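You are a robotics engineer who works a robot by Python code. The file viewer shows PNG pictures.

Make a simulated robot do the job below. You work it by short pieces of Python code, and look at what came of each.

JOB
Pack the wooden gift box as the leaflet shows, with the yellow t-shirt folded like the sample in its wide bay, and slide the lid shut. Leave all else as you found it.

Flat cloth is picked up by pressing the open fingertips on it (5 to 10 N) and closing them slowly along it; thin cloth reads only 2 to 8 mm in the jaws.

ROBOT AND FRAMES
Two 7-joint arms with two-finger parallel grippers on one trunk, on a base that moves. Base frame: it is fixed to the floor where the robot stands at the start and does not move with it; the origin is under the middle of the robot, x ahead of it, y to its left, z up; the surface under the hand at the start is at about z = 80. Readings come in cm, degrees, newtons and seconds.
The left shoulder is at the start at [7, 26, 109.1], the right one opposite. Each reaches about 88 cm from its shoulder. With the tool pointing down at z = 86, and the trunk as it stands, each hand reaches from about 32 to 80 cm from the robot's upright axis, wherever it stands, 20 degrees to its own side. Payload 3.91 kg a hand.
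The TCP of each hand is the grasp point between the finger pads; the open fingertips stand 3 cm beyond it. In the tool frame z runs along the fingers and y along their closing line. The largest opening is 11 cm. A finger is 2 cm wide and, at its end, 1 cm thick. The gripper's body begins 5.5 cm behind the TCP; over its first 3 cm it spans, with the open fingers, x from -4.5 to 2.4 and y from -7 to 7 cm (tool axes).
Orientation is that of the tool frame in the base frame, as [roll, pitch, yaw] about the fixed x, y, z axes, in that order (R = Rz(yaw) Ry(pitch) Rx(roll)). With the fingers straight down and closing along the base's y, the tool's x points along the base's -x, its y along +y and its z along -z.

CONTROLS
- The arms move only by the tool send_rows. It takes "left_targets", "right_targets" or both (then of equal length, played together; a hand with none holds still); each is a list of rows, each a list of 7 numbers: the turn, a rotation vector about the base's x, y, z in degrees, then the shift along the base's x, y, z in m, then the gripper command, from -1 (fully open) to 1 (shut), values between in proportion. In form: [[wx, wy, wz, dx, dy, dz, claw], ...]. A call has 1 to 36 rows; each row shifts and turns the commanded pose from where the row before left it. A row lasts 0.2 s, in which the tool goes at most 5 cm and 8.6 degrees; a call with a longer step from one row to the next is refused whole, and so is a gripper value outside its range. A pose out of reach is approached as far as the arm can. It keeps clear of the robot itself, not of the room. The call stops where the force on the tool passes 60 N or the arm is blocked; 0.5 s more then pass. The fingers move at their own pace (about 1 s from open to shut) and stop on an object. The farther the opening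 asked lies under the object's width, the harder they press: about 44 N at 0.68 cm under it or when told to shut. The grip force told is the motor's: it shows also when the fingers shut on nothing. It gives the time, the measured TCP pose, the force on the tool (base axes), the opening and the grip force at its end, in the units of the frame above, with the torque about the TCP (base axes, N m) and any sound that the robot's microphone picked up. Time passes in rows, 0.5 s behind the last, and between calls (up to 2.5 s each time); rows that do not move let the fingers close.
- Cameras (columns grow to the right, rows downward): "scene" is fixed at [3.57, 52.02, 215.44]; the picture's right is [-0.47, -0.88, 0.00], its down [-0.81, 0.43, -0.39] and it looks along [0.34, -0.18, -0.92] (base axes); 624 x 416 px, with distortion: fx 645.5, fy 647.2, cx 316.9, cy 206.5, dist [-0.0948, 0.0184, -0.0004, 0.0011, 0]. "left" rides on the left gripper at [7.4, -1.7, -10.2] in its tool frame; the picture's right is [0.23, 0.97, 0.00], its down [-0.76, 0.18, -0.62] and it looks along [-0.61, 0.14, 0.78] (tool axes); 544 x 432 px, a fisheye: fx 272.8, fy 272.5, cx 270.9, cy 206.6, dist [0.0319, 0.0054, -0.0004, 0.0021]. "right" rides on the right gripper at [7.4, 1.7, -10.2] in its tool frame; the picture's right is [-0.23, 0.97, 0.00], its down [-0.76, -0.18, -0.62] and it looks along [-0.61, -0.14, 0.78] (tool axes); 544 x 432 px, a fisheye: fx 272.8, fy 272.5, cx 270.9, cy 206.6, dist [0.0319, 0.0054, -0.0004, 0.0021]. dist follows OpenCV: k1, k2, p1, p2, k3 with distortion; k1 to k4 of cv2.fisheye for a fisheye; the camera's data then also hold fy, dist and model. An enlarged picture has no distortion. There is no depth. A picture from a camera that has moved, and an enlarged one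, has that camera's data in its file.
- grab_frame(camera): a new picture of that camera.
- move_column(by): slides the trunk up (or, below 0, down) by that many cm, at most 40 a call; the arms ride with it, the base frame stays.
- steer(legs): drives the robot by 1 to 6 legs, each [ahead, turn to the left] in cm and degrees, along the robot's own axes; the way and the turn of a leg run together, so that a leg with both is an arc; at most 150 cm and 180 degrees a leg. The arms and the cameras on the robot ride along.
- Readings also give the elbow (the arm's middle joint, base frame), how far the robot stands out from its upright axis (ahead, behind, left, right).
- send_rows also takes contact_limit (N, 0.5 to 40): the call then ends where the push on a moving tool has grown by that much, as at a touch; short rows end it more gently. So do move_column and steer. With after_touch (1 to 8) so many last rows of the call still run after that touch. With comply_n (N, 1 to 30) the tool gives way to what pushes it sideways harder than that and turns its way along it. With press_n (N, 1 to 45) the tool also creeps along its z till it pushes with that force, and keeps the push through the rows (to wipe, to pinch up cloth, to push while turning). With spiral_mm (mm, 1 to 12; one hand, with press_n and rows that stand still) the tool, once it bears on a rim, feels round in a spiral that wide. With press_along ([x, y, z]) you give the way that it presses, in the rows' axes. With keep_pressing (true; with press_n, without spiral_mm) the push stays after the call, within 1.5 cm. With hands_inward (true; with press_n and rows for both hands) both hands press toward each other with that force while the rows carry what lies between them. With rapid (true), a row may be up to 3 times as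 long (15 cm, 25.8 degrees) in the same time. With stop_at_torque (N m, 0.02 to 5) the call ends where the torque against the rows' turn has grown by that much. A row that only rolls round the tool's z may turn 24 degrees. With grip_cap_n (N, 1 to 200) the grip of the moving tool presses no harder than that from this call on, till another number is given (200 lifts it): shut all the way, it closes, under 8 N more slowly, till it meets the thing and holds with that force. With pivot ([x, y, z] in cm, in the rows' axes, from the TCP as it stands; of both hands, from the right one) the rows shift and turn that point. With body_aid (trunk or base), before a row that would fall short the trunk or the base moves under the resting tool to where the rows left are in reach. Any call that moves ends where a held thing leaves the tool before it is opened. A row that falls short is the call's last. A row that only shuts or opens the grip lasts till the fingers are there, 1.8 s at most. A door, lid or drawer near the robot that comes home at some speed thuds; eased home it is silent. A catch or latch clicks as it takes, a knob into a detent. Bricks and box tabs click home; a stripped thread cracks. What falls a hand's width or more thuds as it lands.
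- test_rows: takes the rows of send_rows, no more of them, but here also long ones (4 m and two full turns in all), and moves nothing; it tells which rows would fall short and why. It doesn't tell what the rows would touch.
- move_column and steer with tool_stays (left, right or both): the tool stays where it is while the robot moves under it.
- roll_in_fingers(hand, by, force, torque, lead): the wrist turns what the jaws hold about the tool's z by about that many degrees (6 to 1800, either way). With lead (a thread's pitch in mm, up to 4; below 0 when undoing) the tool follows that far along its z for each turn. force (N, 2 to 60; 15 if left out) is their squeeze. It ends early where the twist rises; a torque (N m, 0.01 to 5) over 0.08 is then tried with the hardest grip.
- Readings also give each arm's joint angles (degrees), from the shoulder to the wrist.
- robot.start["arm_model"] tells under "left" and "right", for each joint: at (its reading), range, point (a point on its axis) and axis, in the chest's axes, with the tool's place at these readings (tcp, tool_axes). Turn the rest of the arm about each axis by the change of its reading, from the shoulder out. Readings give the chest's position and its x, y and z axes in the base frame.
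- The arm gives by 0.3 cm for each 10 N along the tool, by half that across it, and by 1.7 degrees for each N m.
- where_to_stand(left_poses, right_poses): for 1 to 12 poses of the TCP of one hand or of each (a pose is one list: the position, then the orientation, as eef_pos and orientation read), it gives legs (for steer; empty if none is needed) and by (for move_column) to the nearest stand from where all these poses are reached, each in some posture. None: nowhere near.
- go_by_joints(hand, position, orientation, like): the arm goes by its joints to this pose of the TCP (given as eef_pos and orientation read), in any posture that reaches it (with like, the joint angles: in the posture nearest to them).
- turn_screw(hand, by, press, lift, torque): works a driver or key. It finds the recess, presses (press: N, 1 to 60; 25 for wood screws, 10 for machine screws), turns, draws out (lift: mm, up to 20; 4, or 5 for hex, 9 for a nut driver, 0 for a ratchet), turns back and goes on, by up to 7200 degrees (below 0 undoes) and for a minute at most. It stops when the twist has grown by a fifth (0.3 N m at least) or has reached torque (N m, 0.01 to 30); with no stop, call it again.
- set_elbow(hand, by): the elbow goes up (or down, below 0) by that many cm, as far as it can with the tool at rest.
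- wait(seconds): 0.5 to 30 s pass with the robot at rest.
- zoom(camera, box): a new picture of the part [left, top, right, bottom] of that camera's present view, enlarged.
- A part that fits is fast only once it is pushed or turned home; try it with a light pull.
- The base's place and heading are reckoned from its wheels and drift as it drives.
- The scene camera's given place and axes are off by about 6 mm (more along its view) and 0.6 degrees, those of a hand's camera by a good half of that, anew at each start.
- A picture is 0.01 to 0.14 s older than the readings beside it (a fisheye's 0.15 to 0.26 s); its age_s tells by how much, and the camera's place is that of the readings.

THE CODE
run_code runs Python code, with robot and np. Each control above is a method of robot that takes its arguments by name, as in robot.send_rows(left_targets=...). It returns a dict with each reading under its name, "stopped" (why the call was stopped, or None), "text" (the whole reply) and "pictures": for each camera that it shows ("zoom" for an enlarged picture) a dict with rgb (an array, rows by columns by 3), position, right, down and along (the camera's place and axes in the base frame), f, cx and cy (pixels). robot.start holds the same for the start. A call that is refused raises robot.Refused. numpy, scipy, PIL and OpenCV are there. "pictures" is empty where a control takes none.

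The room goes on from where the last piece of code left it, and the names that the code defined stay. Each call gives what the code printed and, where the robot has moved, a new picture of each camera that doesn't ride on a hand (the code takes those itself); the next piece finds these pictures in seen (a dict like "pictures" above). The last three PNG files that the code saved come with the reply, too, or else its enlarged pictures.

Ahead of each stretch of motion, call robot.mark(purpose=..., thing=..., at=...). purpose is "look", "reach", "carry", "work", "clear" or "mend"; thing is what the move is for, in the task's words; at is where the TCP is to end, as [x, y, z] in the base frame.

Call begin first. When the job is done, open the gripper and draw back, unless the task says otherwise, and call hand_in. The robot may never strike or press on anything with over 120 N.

Request:
begin()

```text
The code runs in /workdir/runs/start0.
time: 0.0
left_eef_pos: [37.2, 51.2, 100.57]
left_orientation: [-179.9, -0.2, -179.8]
left_wrist_force: [0.0, 0.0, 0.0]
left_ft_torque: [0.0, 0.0, 0.0]
left_width: 11.01
left_grasp_force: 0.1
left_joint angles: [-7.8, 129.8, 4.2, 116.9, -65.1, 32.2, 128.6]
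left_elbow: [13.4, 55.0, 132.8]
right_eef_pos: [31.62, 2.32, 106.86]
right_orientation: [180.0, 0.0, 180.0]
right_wrist_force: [0.0, 0.0, 0.0]
right_ft_torque: [0.0, 0.0, 0.0]
right_width: 11.01
right_grasp_force: 0.1
right_joint angles: [134.8, -0.1, -86.4, 115.8, -69.2, 40.8, -144.7]
right_elbow: [33.7, -22.8, 135.9]
trunk travel left (down, up): [-60.1, 33.9]
robot x, y, heading: [0.11, -0.32, -0.0]
stands out: [43.0, 28.0, 63.0, 32.0]
chest position: [0.01, 0.03, 109.1]
chest axes: [[1.0, 0.0, -0.0001], [0.0, 1.0, -0.0002], [0.0001, 0.0002, 1.0]]
at 0 s; pictures: scene
```

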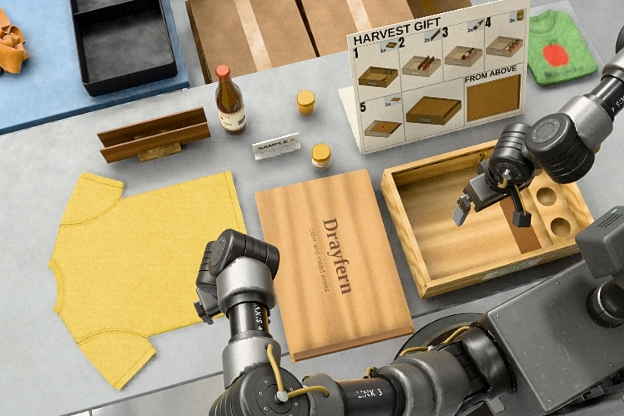

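```python
print(robot.start.keys())
from PIL import Image
def save(p,name,scale=1):
    im=Image.fromarray(np.array(p['rgb'],dtype=np.uint8))
    if scale!=1: im=im.resize((int(im.width*scale),int(im.height*scale)),Image.LANCZOS)
    im.save(name)
r=robot.zoom(camera='scene',box=[335,0,545,160]); p=r['pictures']['zoom']; save(p,'z1.png'); print(p['rgb'].shape, {k:v for k,v in p.items() if k!='rgb'})
r=robot.grab_frame(camera='left'); save(r['pictures']['left'],'l.png',2)
r=robot.grab_frame(camera='right'); save(r['pictures']['right'],'r.png',2)
print(r['text'])
```

```text
dict_keys(['stopped', 'text', 'time', 'left_eef_pos', 'left_orientation', 'left_wrist_force', 'left_ft_torque', 'left_width', 'left_grasp_force', 'left_joint angles', 'left_elbow', 'right_eef_pos', 'right_orientation', 'right_wrist_force', 'right_ft_torque', 'right_width', 'right_grasp_force', 'right_joint angles', 'right_elbow', 'trunk travel left (down, up)', 'robot x, y, heading', 'stands out', 'chest position', 'chest axes', 'pictures', 'arm_model'])
(414, 624, 3) {'position': array([  3.57,  52.02, 215.44]), 'right': array([-0.4675, -0.884 ,  0.    ]), 'down': array([-0.8143,  0.4306, -0.3891]), 'along': array([ 0.344 , -0.1819, -0.9212]), 'f': 1631.2, 'cx': -4.9, 'cy': 531.1, 'age_s': 0.026}
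taken
at 0 s; pictures: z1.png, l.png, r.png
```

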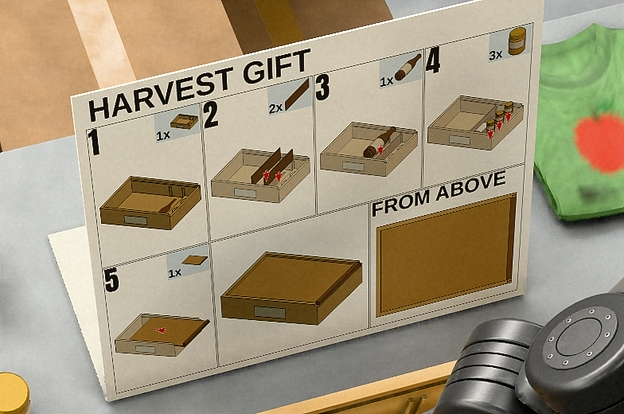

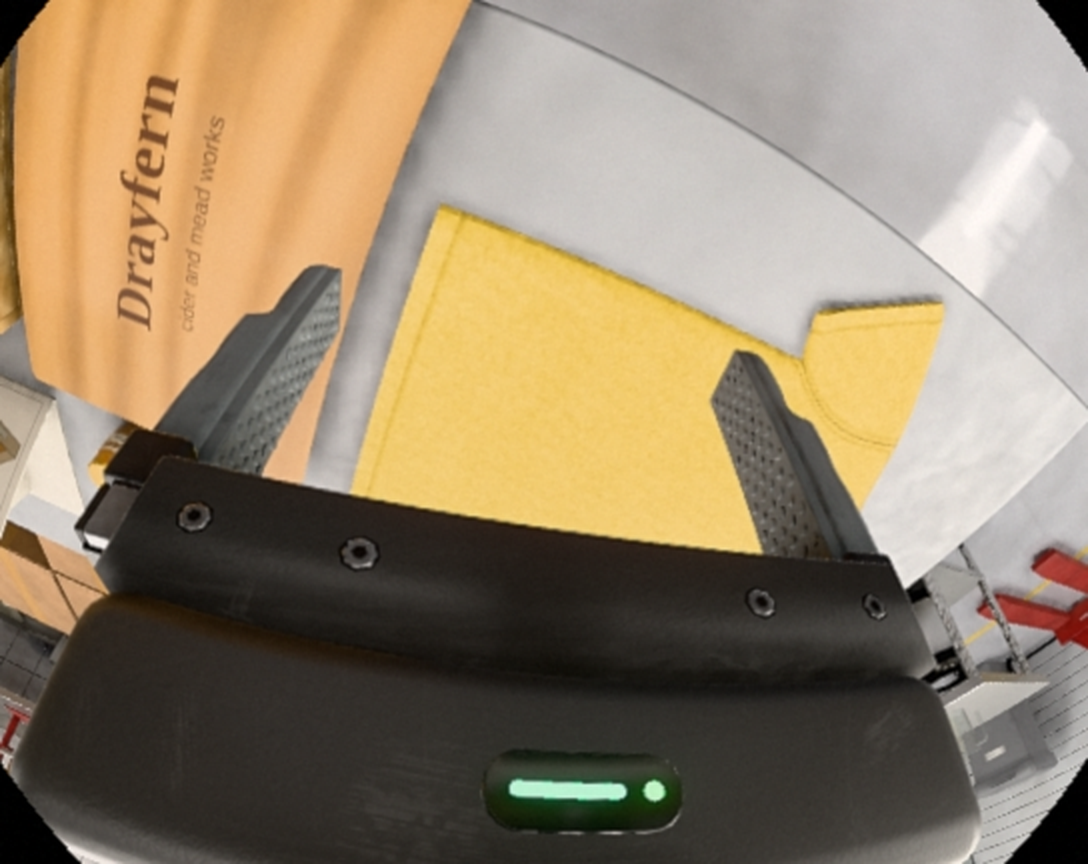

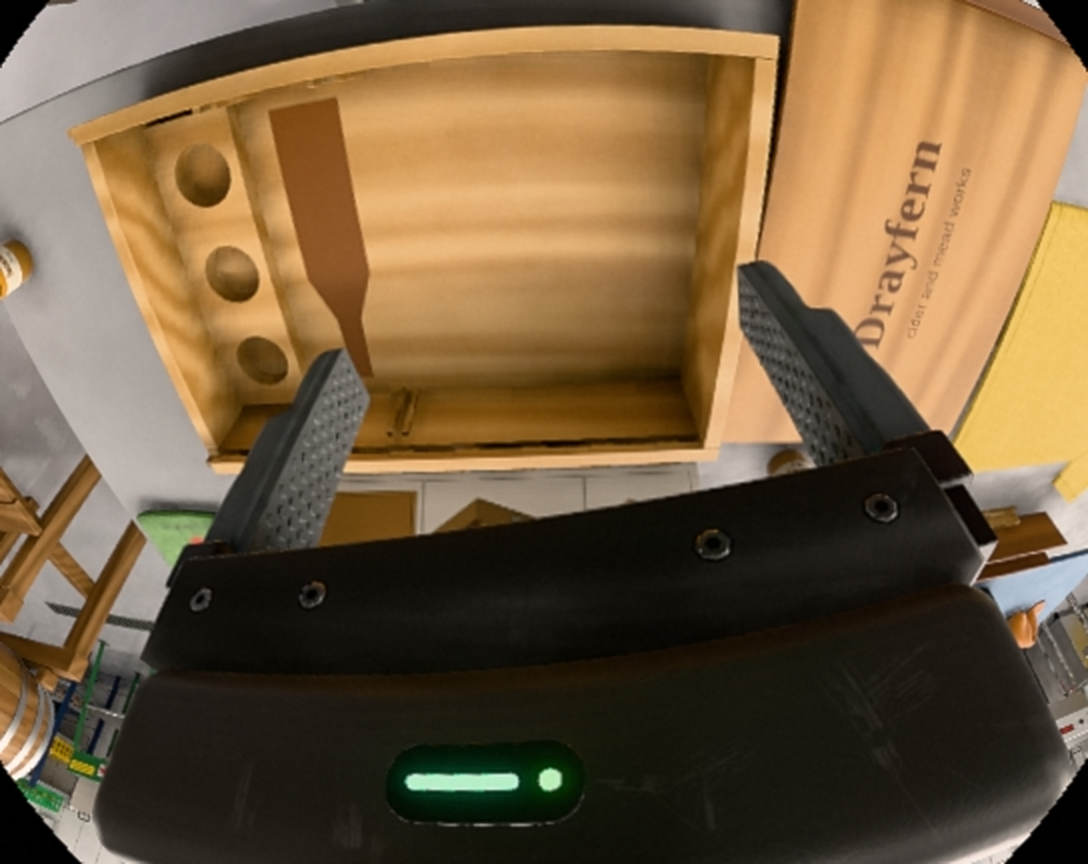

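```python
def zoom(cam,box,name,scale=1):
    r=robot.zoom(camera=cam,box=box); p=r['pictures']['zoom']; save(p,name,scale); return p
p=zoom('scene',[350,25,450,92],'z1.png',1.6)
p=zoom('scene',[435,5,535,72],'z2.png',1.6)
p=zoom('scene',[352,80,467,156],'z3.png',1.6)
```

```text
at 0 s; pictures: z1.png, z2.png, z3.png
```

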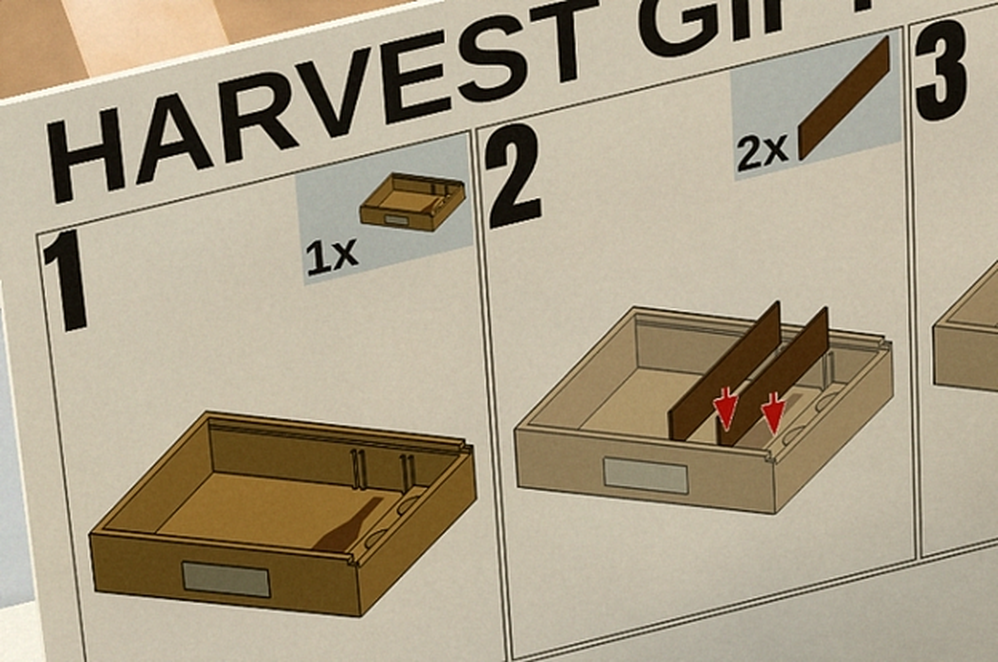

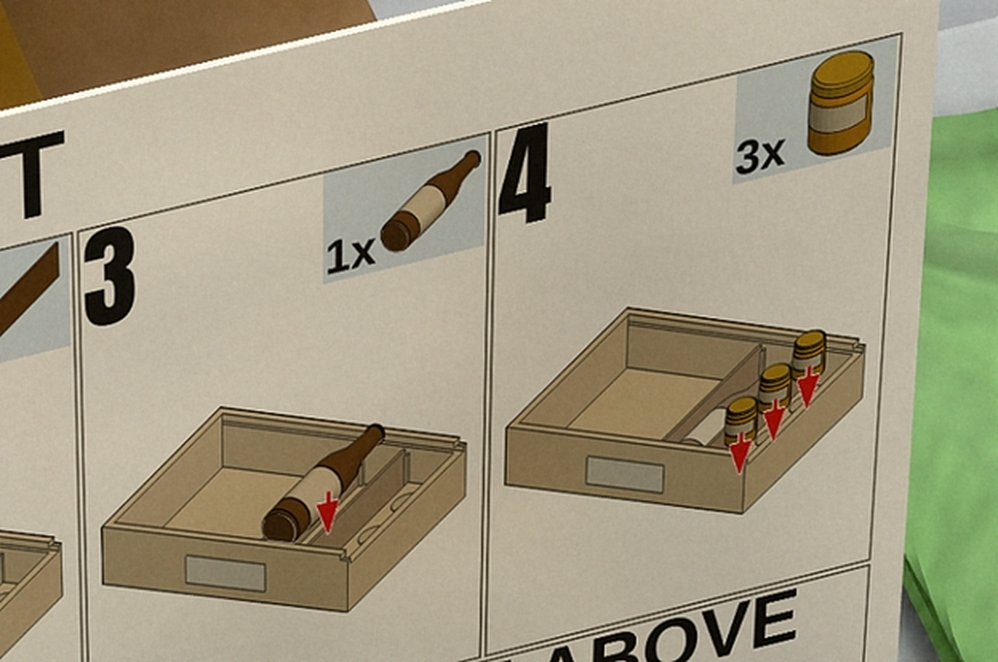

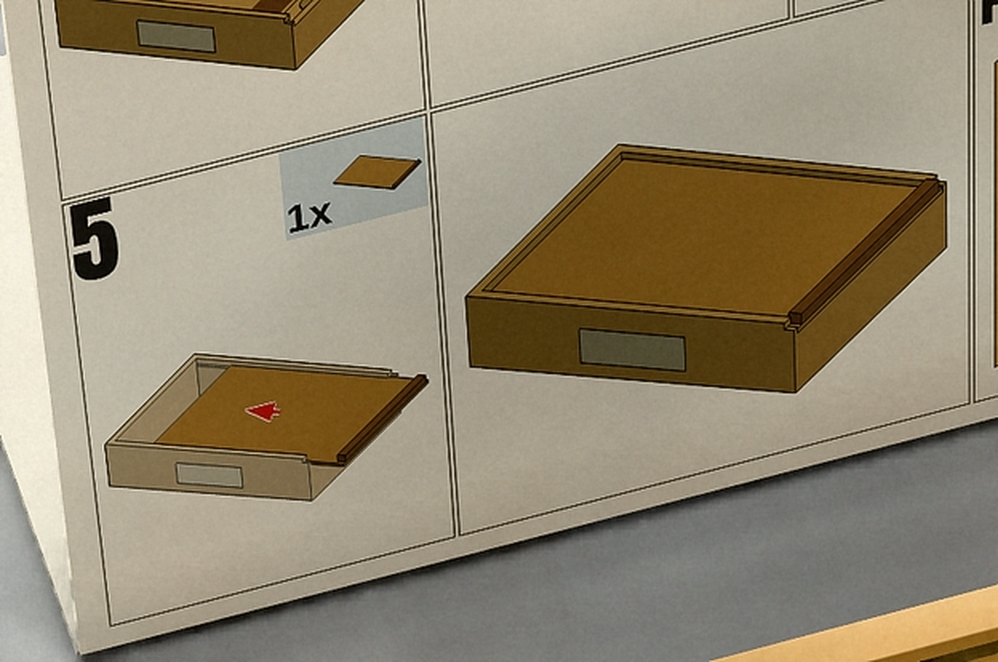

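```python
p=zoom('scene',[500,0,624,95],'z1.png',1.6)
p=zoom('scene',[90,85,220,175],'z2.png',1.6)
p=zoom('scene',[200,55,350,180],'z3.png',1.6)
```

```text
at 0 s; pictures: z1.png, z2.png, z3.png
```

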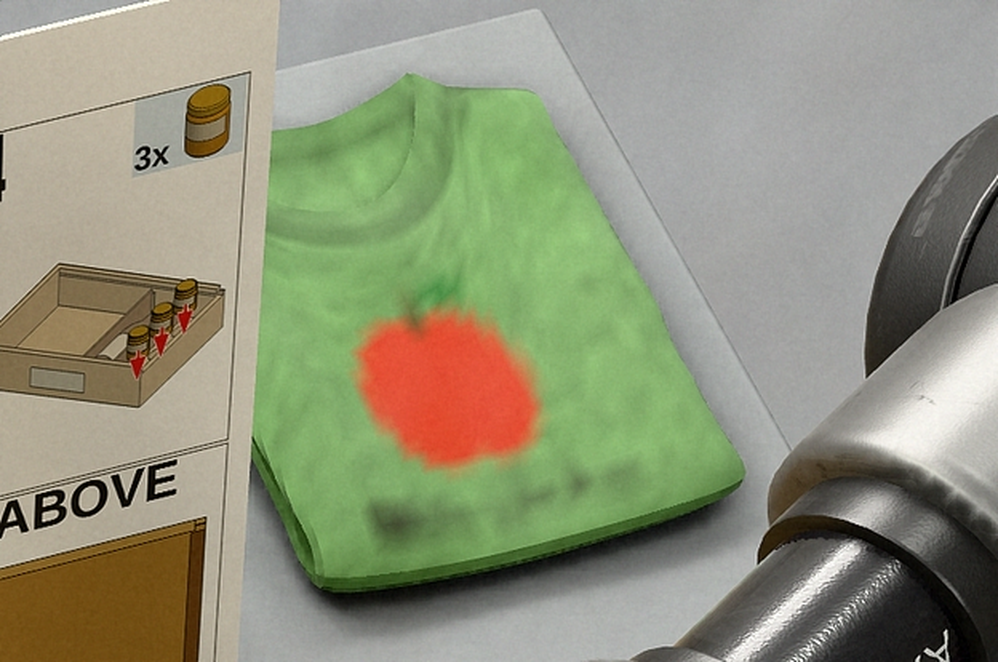

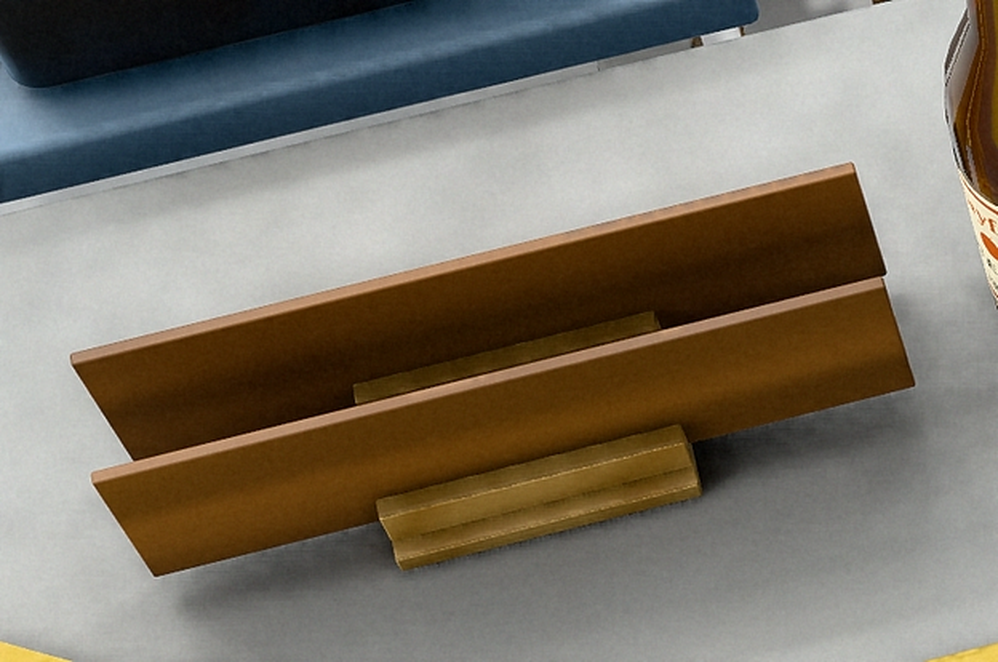

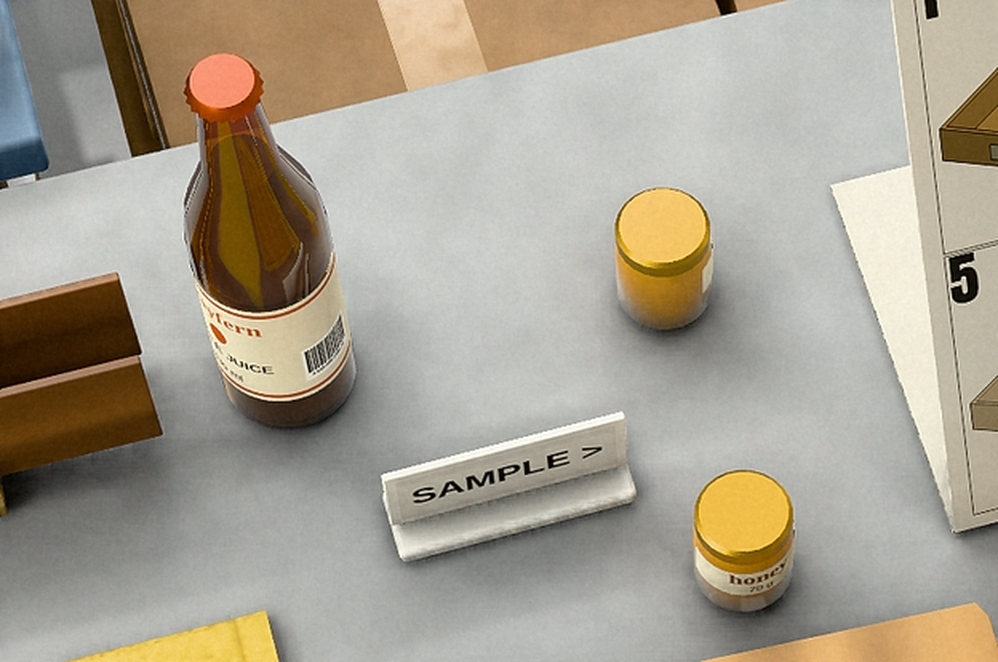

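```python
p=zoom('scene',[370,120,624,310],'z1.png',1.8)
p=zoom('scene',[200,160,500,370],'z2.png',1.8)
p=zoom('scene',[0,160,330,400],'z3.png',1.8)
```

```text
at 0 s; pictures: z1.png, z2.png, z3.png
```

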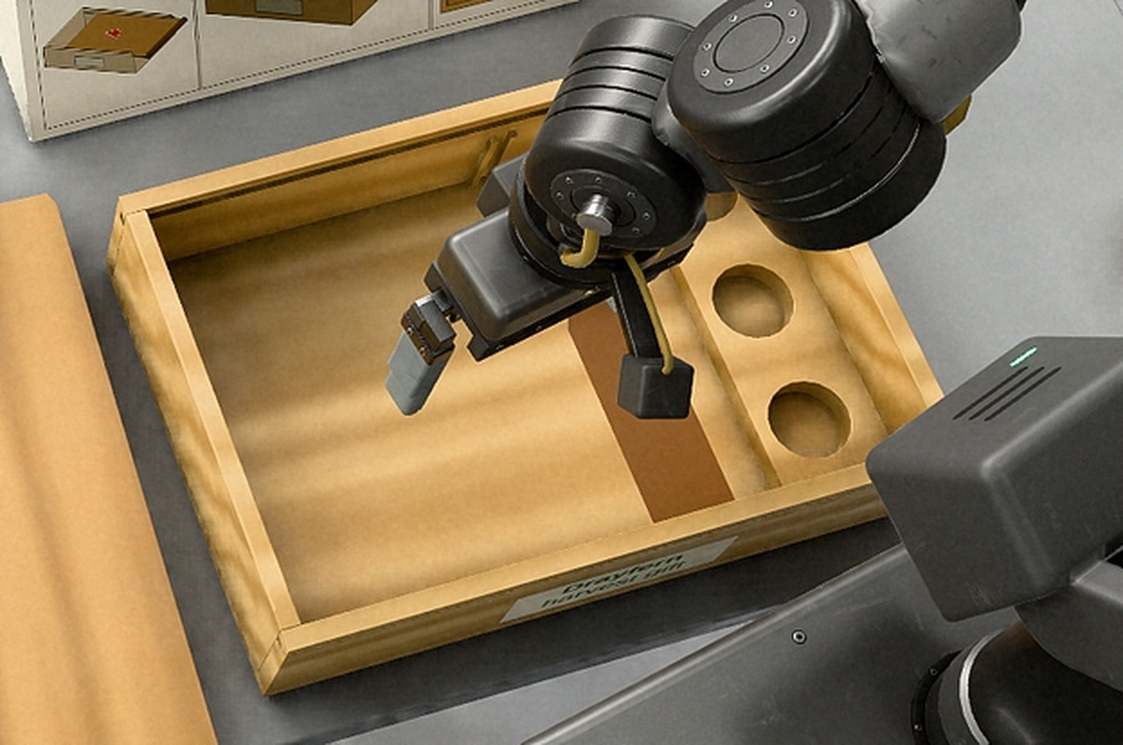

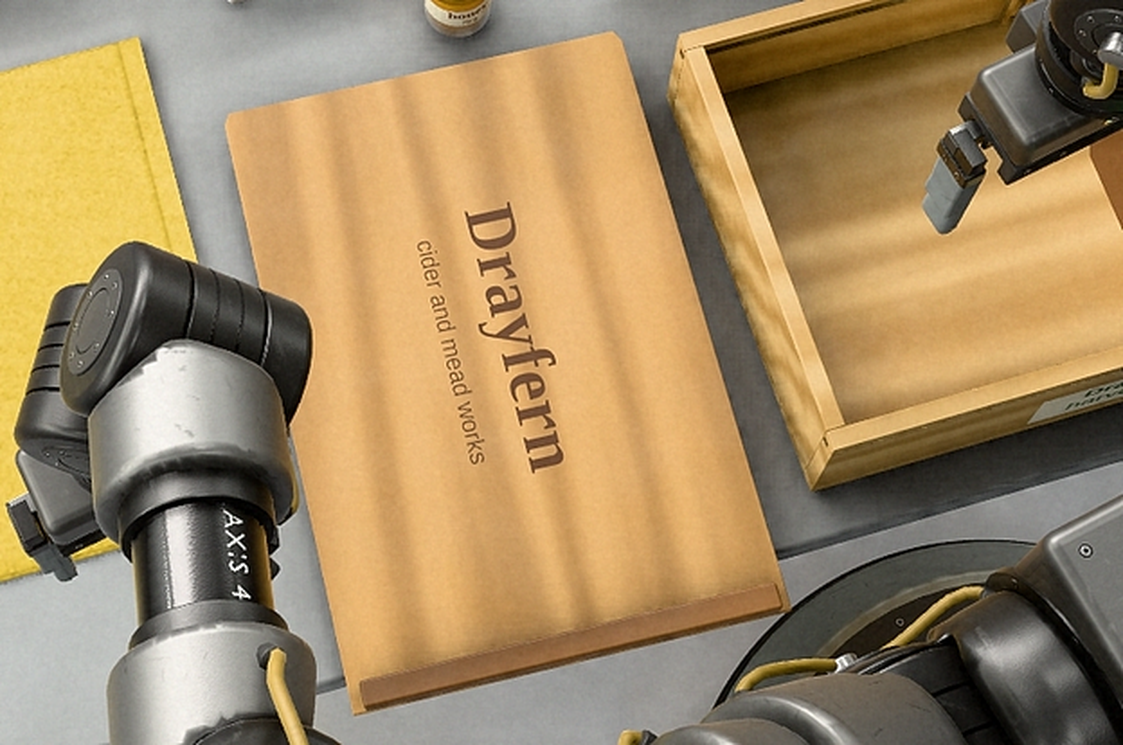

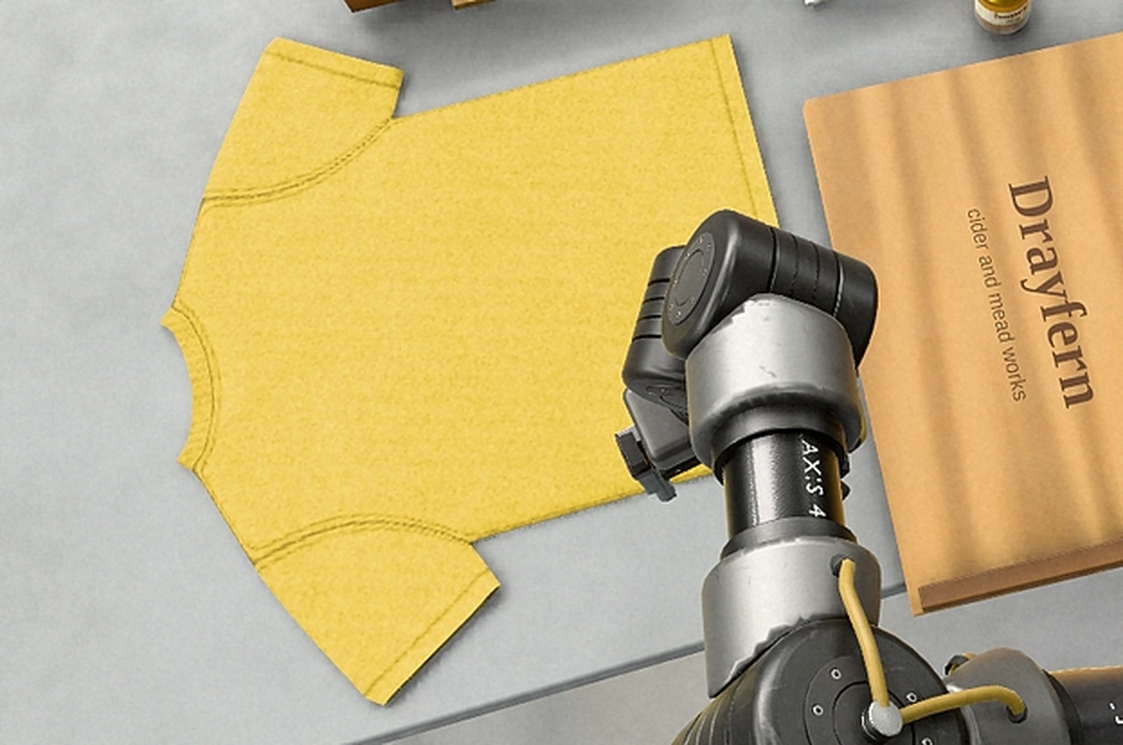

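```python
import cv2
from scipy.spatial.transform import Rotation as Rot
from PIL import ImageDraw
r=robot.grab_frame(camera='scene'); S0=r['pictures']['scene']; print({k:v for k,v in S0.items() if k!='rgb'})
r=robot.grab_frame(camera='right'); R0=r['pictures']['right']; print({k:v for k,v in R0.items() if k!='rgb'})
r=robot.grab_frame(camera='left'); L0=r['pictures']['left']
def camR(p): return np.array([p['right'],p['down'],p['along']],float)
def proj(p,P):
    P=np.atleast_2d(np.array(P,float)); c=(P-np.array(p['position']))@camR(p).T
    f=p['f']; fy=p.get('fy',f); d=p.get('dist'); m=p.get('model')
    if d is None:
        x=c[:,0]/c[:,2]; y=c[:,1]/c[:,2]
    elif len(d)==4:
        rr=np.hypot(c[:,0],c[:,1]); th=np.arctan2(rr,c[:,2]); thd=th*(1+d[0]*th**2+d[1]*th**4+d[2]*th**6+d[3]*th**8)
        s=thd/np.maximum(rr,1e-9); x=c[:,0]*s; y=c[:,1]*s
    else:
        x0=c[:,0]/c[:,2]; y0=c[:,1]/c[:,2]; r2=x0**2+y0**2; k=1+d[0]*r2+d[1]*r2**2+d[4]*r2**3
        x=x0*k+2*d[2]*x0*y0+d[3]*(r2+2*x0**2); y=y0*k+d[2]*(r2+2*y0**2)+2*d[3]*x0*y0
    return np.stack([f*x+p['cx'],fy*y+p['cy']],1)
def ray(p,uv):
    f=p['f']; fy=p.get('fy',f); d=p.get('dist'); 
    x=(uv[0]-p['cx'])/f; y=(uv[1]-p['cy'])/fy
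    if d is None: v=np.array([x,y,1.])
    elif len(d)==4:
        thd=np.hypot(x,y); th=thd
        for _ in range(30): th=thd/(1+d[0]*th**2+d[1]*th**4+d[2]*th**6+d[3]*th**8)
        v=np.array([x/max(thd,1e-9)*np.sin(th),y/max(thd,1e-9)*np.sin(th),np.cos(th)])
    else:
        K=np.array([[f,0,p['cx']],[0,fy,p['cy']],[0,0,1.]])
        q=cv2.undistortPoints(np.array([[uv]],float),K,np.array(d,float))[0,0]; v=np.array([q[0],q[1],1.])
    v=np.linalg.solve(camR(p),v); return v/np.linalg.norm(v)
def hit(p,uv,z):
    v=ray(p,uv); o=np.array(p['position'],float); return o+v*(z-o[2])/v[2]
def tri(obs):
    A=np.zeros((3,3)); b=np.zeros(3)
    for p,uv in obs:
        v=ray(p,uv); M=np.eye(3)-np.outer(v,v); A+=M; b+=M@np.array(p['position'],float)
    X=np.linalg.solve(A,b); 
    res=[np.linalg.norm(np.cross(X-np.array(p['position']),ray(p,uv))) for p,uv in obs]
    return X,np.round(res,2)
def ortho(p,z,xr,yr,ppc=10,name=None,grid=5,draw=True):
    # up = +x, left = +y
    W=int((yr[1]-yr[0])*ppc); H=int((xr[1]-xr[0])*ppc)
    ys=yr[1]-(np.arange(W))/ppc; xs=xr[1]-(np.arange(H))/ppc
    Y,X=np.meshgrid(ys,xs); P=np.stack([X.ravel(),Y.ravel(),np.full(X.size,z)],1)
    uv=proj(p,P).astype(np.float32)
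    img=cv2.remap(np.array(p['rgb'],np.uint8),uv[:,0].reshape(H,W),uv[:,1].reshape(H,W),cv2.INTER_CUBIC)
    if name:
        im=Image.fromarray(img.copy()); d=ImageDraw.Draw(im,'RGBA')
        if draw:
            for x in np.arange(np.ceil(xr[0]/grid)*grid,xr[1],grid):
                v=(xr[1]-x)*ppc; d.line([(0,v),(W,v)],fill=(0,0,255,60)); d.text((2,v),f'{x:g}',fill=(255,0,0,255))
            for y in np.arange(np.ceil(yr[0]/grid)*grid,yr[1],grid):
                u=(yr[1]-y)*ppc; d.line([(u,0),(u,H)],fill=(0,0,255,60)); d.text((u+2,2),f'{y:g}',fill=(255,0,0,255))
        im.save(name)
    return img
ortho(S0,80,(0,110),(-60,110),8,'o1.png',10)
ortho(R0,80,(0,70),(-45,45),12,'o2.png',5)
ortho(L0,80,(0,80),(10,100),12,'o3.png',5)
```

```text
{'position': array([  3.57,  52.02, 215.44]), 'right': array([-0.4675, -0.884 ,  0.    ]), 'down': array([-0.8143,  0.4306, -0.3891]), 'along': array([ 0.344 , -0.1819, -0.9212]), 'f': 645.5, 'cx': 316.9, 'cy': 206.5, 'fy': 647.2, 'dist': array([-0.0948,  0.0184, -0.0004,  0.0011,  0.    ]), 'model': 'radial', 'age_s': 0.026}
{'position': array([ 24.34,   4.02, 117.11]), 'right': array([0.2272, 0.9738, 0.0014]), 'down': array([ 0.7615, -0.1785,  0.623 ]), 'along': array([ 0.607 , -0.1405, -0.7822]), 'f': 272.8, 'cx': 270.9, 'cy': 206.6, 'fy': 272.5, 'dist': array([ 0.0319,  0.0054, -0.0004,  0.0021]), 'model': 'fisheye', 'age_s': 0.197}
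at 0 s; pictures: o1.png, o2.png, o3.png
```

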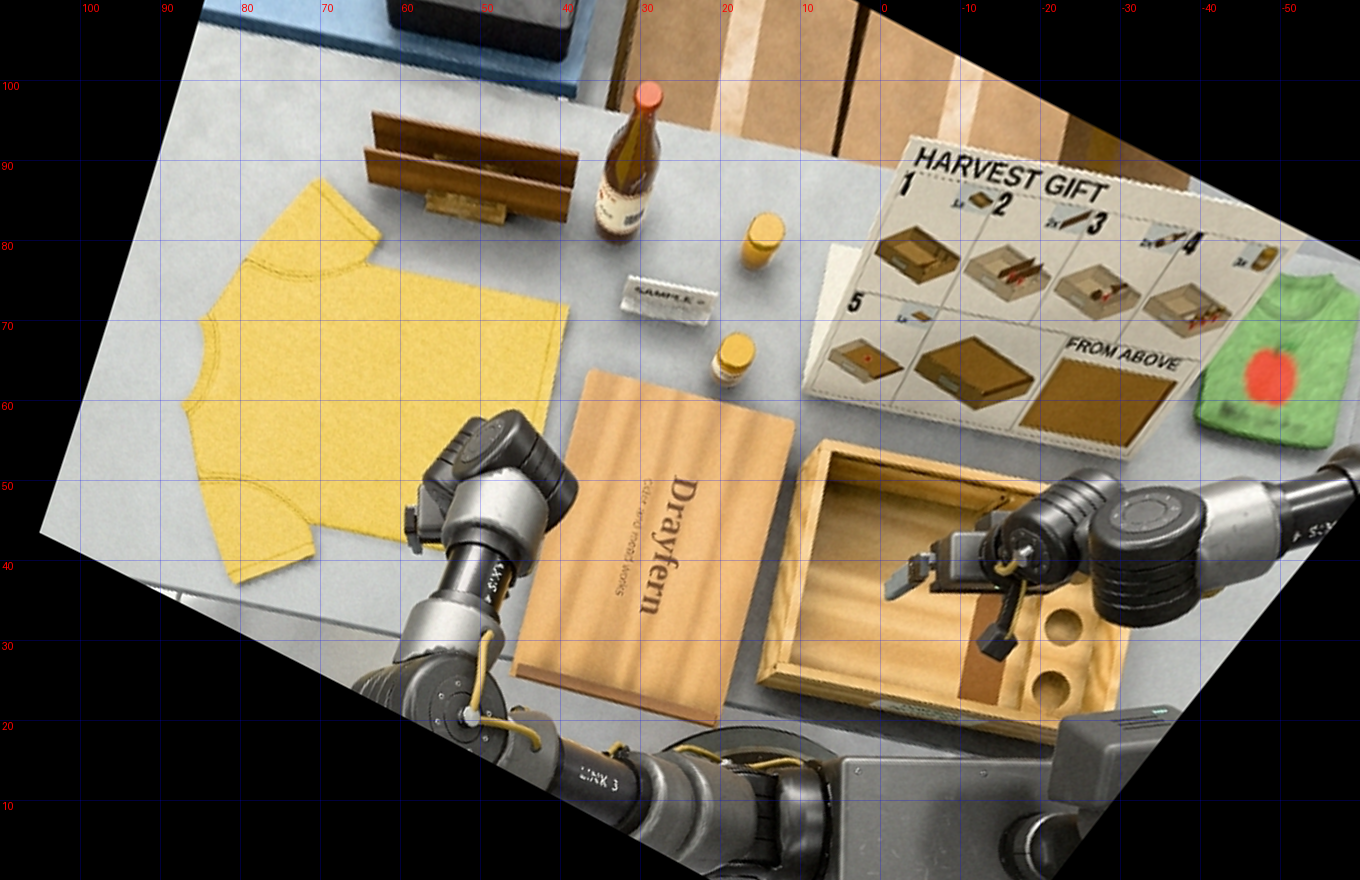

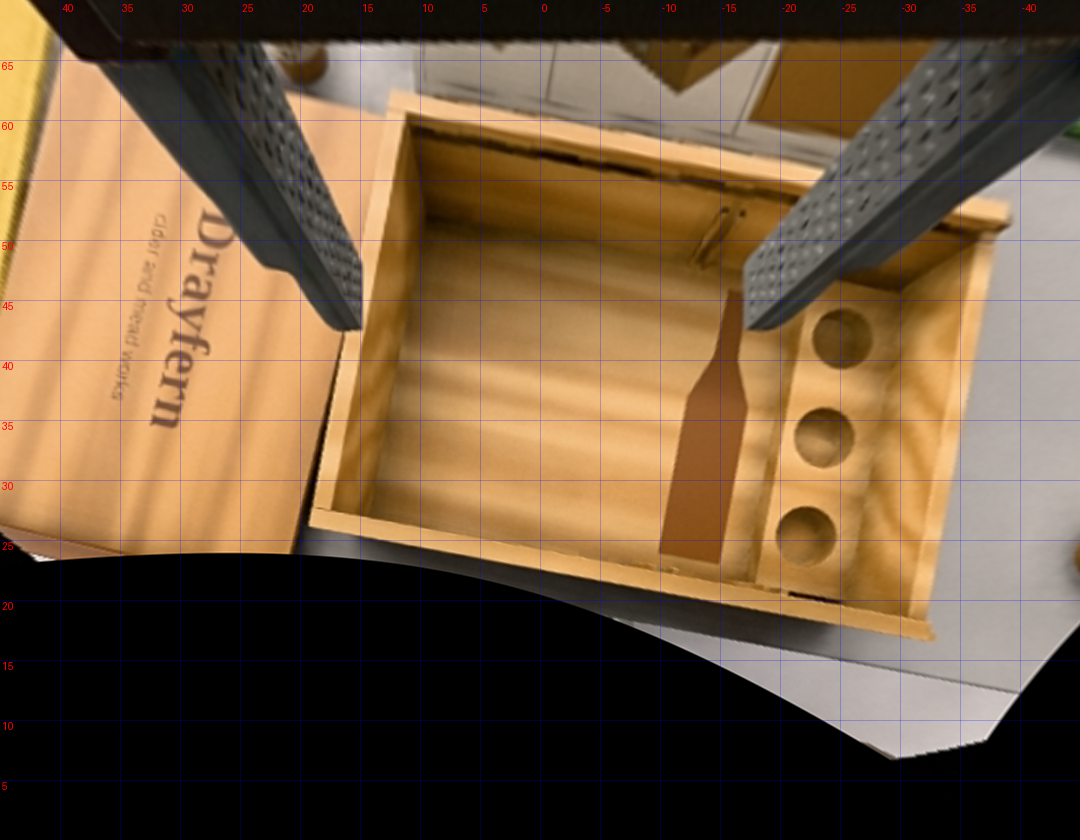

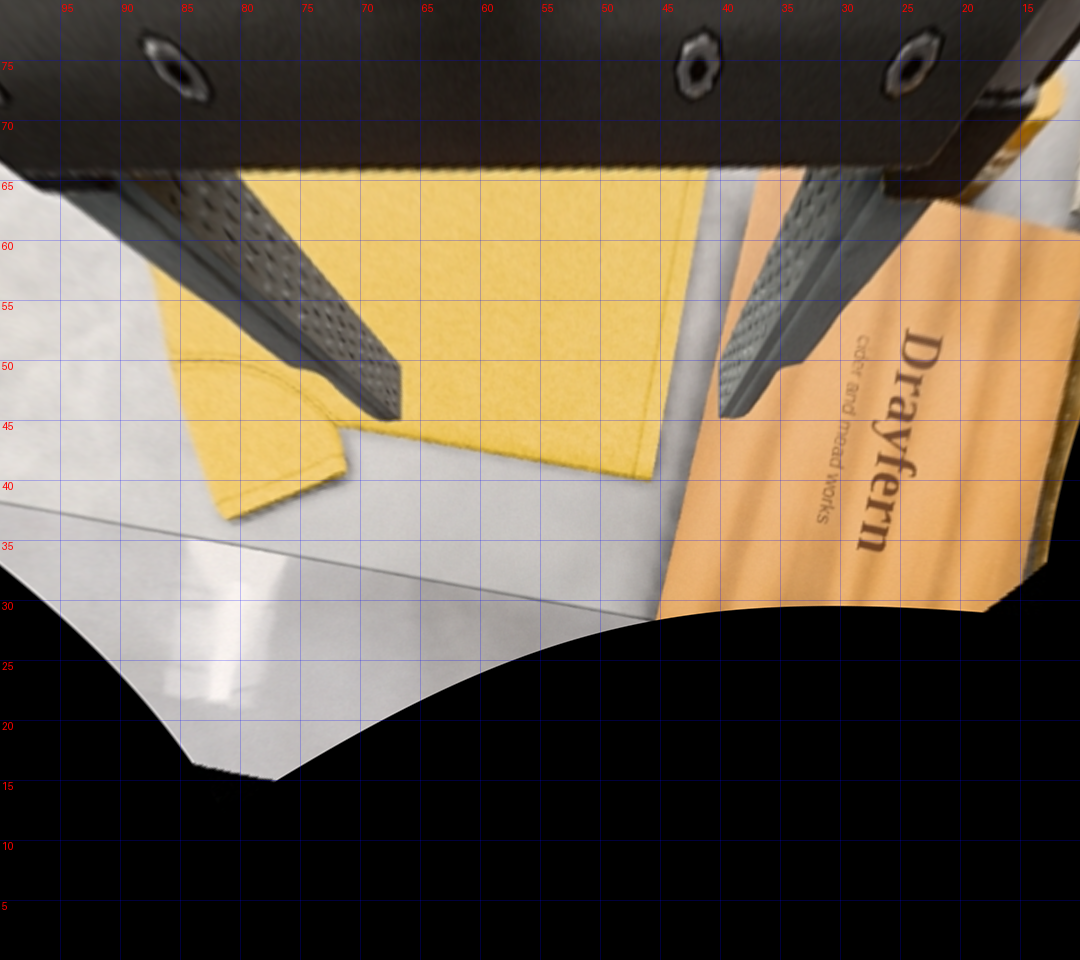

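```python
import pprint
pprint.pprint(robot.start['arm_model'],width=160)
TH=np.radians(-10.3)
U=np.array([np.cos(TH),np.sin(TH),0]); V=np.array([-np.sin(TH),np.cos(TH),0]); Z=np.array([0,0,1.])
def T2B(u,v,z): return u*U+v*V+z*Z
def B2T(P): P=np.array(P,float); return np.array([P@U,P@V,P@Z]).T
def orthoT(p,z,ur,vr,ppc=10,name=None,grid=5,draw=True,marks=None):
    W=int((vr[1]-vr[0])*ppc); H=int((ur[1]-ur[0])*ppc)
    vs=vr[1]-(np.arange(W))/ppc; us=ur[1]-(np.arange(H))/ppc
    Vv,Uu=np.meshgrid(vs,us); P=Uu.reshape(-1,1)*U+Vv.reshape(-1,1)*V+z*Z
    uv=proj(p,P).astype(np.float32)
    img=cv2.remap(np.array(p['rgb'],np.uint8),uv[:,0].reshape(H,W),uv[:,1].reshape(H,W),cv2.INTER_CUBIC)
    if name:
        im=Image.fromarray(img.copy()); d=ImageDraw.Draw(im,'RGBA')
        if draw:
            for x in np.arange(np.ceil(ur[0]/grid)*grid,ur[1],grid):
                v=(ur[1]-x)*ppc; d.line([(0,v),(W,v)],fill=(0,0,255,60)); d.text((2,v),f'{x:g}',fill=(255,0,0,255))
            for y in np.arange(np.ceil(vr[0]/grid)*grid,vr[1],grid):
                u=(vr[1]-y)*ppc; d.line([(u,0),(u,H)],fill=(0,0,255,60)); d.text((u+2,2),f'{y:g}',fill=(255,0,0,255))
        for m in (marks or []):
            a=(vr[1]-m[1])*ppc; b=(ur[1]-m[0])*ppc; d.ellipse([a-3,b-3,a+3,b+3],outline=(255,0,255,255))
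        im.save(name)
    return img
orthoT(S0,80,(0,95),(-55,115),8,'o1.png',10)
p=zoom('scene',[0,160,330,400],'t.png'); orthoT(p,80,(15,80),(45,105),16,'o2.png',5)
p=zoom('scene',[500,0,624,95],'t.png'); orthoT(p,82,(55,92),(-55,-20),25,'o3.png',5)
```

```text
{'left': {'at': [-7.81, 129.76, 4.16, 116.86, -65.15, 32.16, 128.59],
          'axis': [[0.0, -1.0, -0.0002],
                   [0.9907, 0.0, -0.1358],
                   [-0.0869, -0.7686, -0.6338],
                   [-0.0322, 0.6381, -0.7693],
                   [-0.5274, -0.6647, -0.5292],
                   [-0.7839, 0.6208, 0.0015],
                   [0.0034, 0.002, 1.0]],
          'point': [[6.99, 18.75, 0.01],
                    [6.99, 25.99, 0.01],
                    [7.97, 34.71, 7.21],
                    [13.36, 54.93, 23.75],
                    [34.7, 47.97, 17.08],
                    [37.24, 51.19, 10.51],
                    [37.22, 51.18, 5.01]],
          'range': [[-66.0, 170.0], [-23.0, 147.0], [-147.0, 147.0], [2.0, 144.0], [-84.0, 84.0], [-115.0, 115.0], [-172.0, 172.0]],
          'slides': [False, False, False, False, False, False, False],
          'tcp': [37.18, 51.16, -8.49],
          'tool_axes': [[-1.0, -0.0038, 0.0034], [-0.0038, 1.0, -0.0019], [-0.0034, -0.002, -1.0]]},
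 'right': {'at': [134.85, -0.12, -86.35, 115.83, -69.2, 40.78, -144.68],
           'axis': [[0.0, -1.0, -0.0002],
                    [0.7053, 0.0002, -0.7089],
                    [0.7089, 0.002, 0.7053],
                    [-0.7038, -0.0638, 0.7076],
                    [0.6179, 0.4366, 0.6539],
                    [-0.5777, 0.8163, 0.0009],
                    [0.0003, 0.0013, -1.0]],
           'point': [[6.99, -18.8, 0.0],
                     [6.99, -26.04, 0.0],
                     [15.04, -26.02, 8.01],
                     [33.67, -22.87, 26.83],
                     [27.45, -0.69, 22.64],
                     [31.59, 2.24, 16.77],
                     [31.59, 2.25, 11.27]],
           'range': [[-66.0, 170.0], [-23.0, 147.0], [-147.0, 147.0], [2.0, 144.0], [-84.0, 84.0], [-115.0, 115.0], [-172.0, 172.0]],
           'slides': [False, False, False, False, False, False, False],
           'tcp': [31.59, 2.27, -2.23],
           'tool_axes': [[-1.0, 0.0005, -0.0003], [0.0005, 1.0, 0.0013], [0.0003, 0.0013, -1.0]]}}
at 0 s; pictures: o2.png, t.png, o3.png
```

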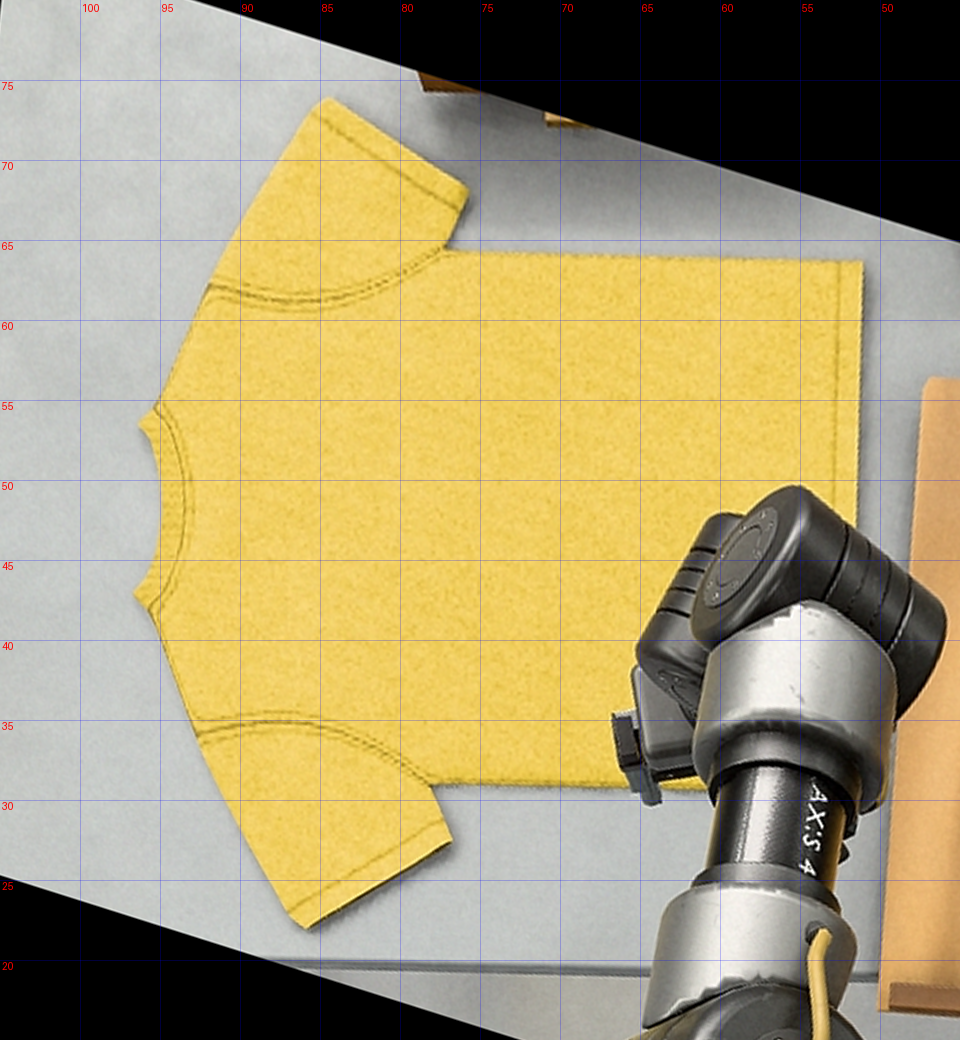

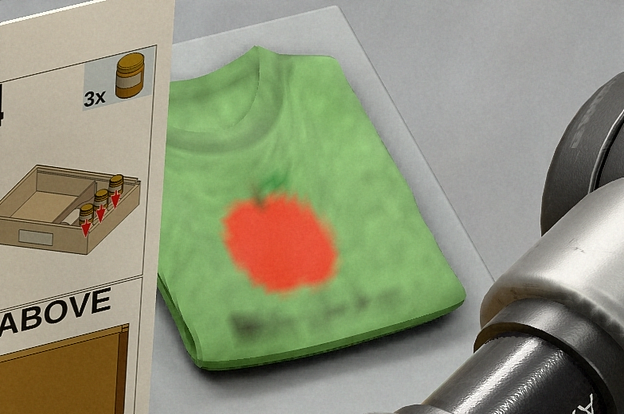

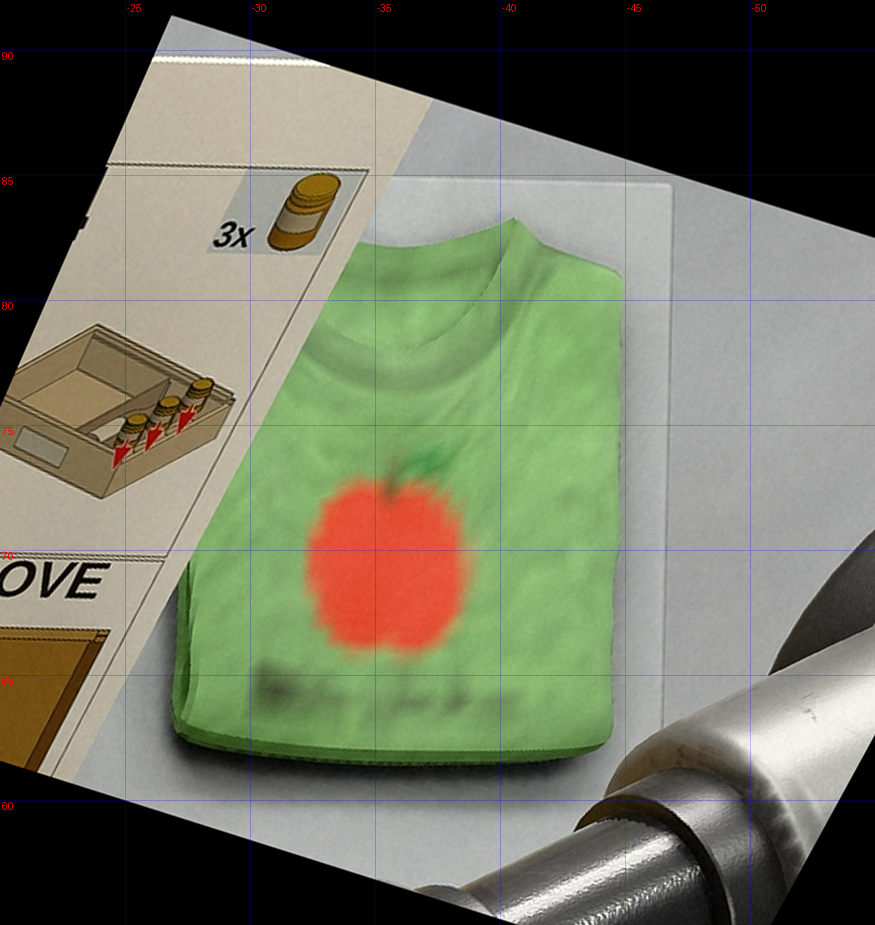

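```python
Za=zoom('right',[20,20,220,170],'z1.png',2)
Zb=zoom('right',[90,150,250,260],'z2.png',2)
Zc=zoom('right',[290,140,430,260],'z3.png',2)
print(Za['rgb'].shape)
```

```text
(544, 544, 3)
at 0 s; pictures: z1.png, z2.png, z3.png
```

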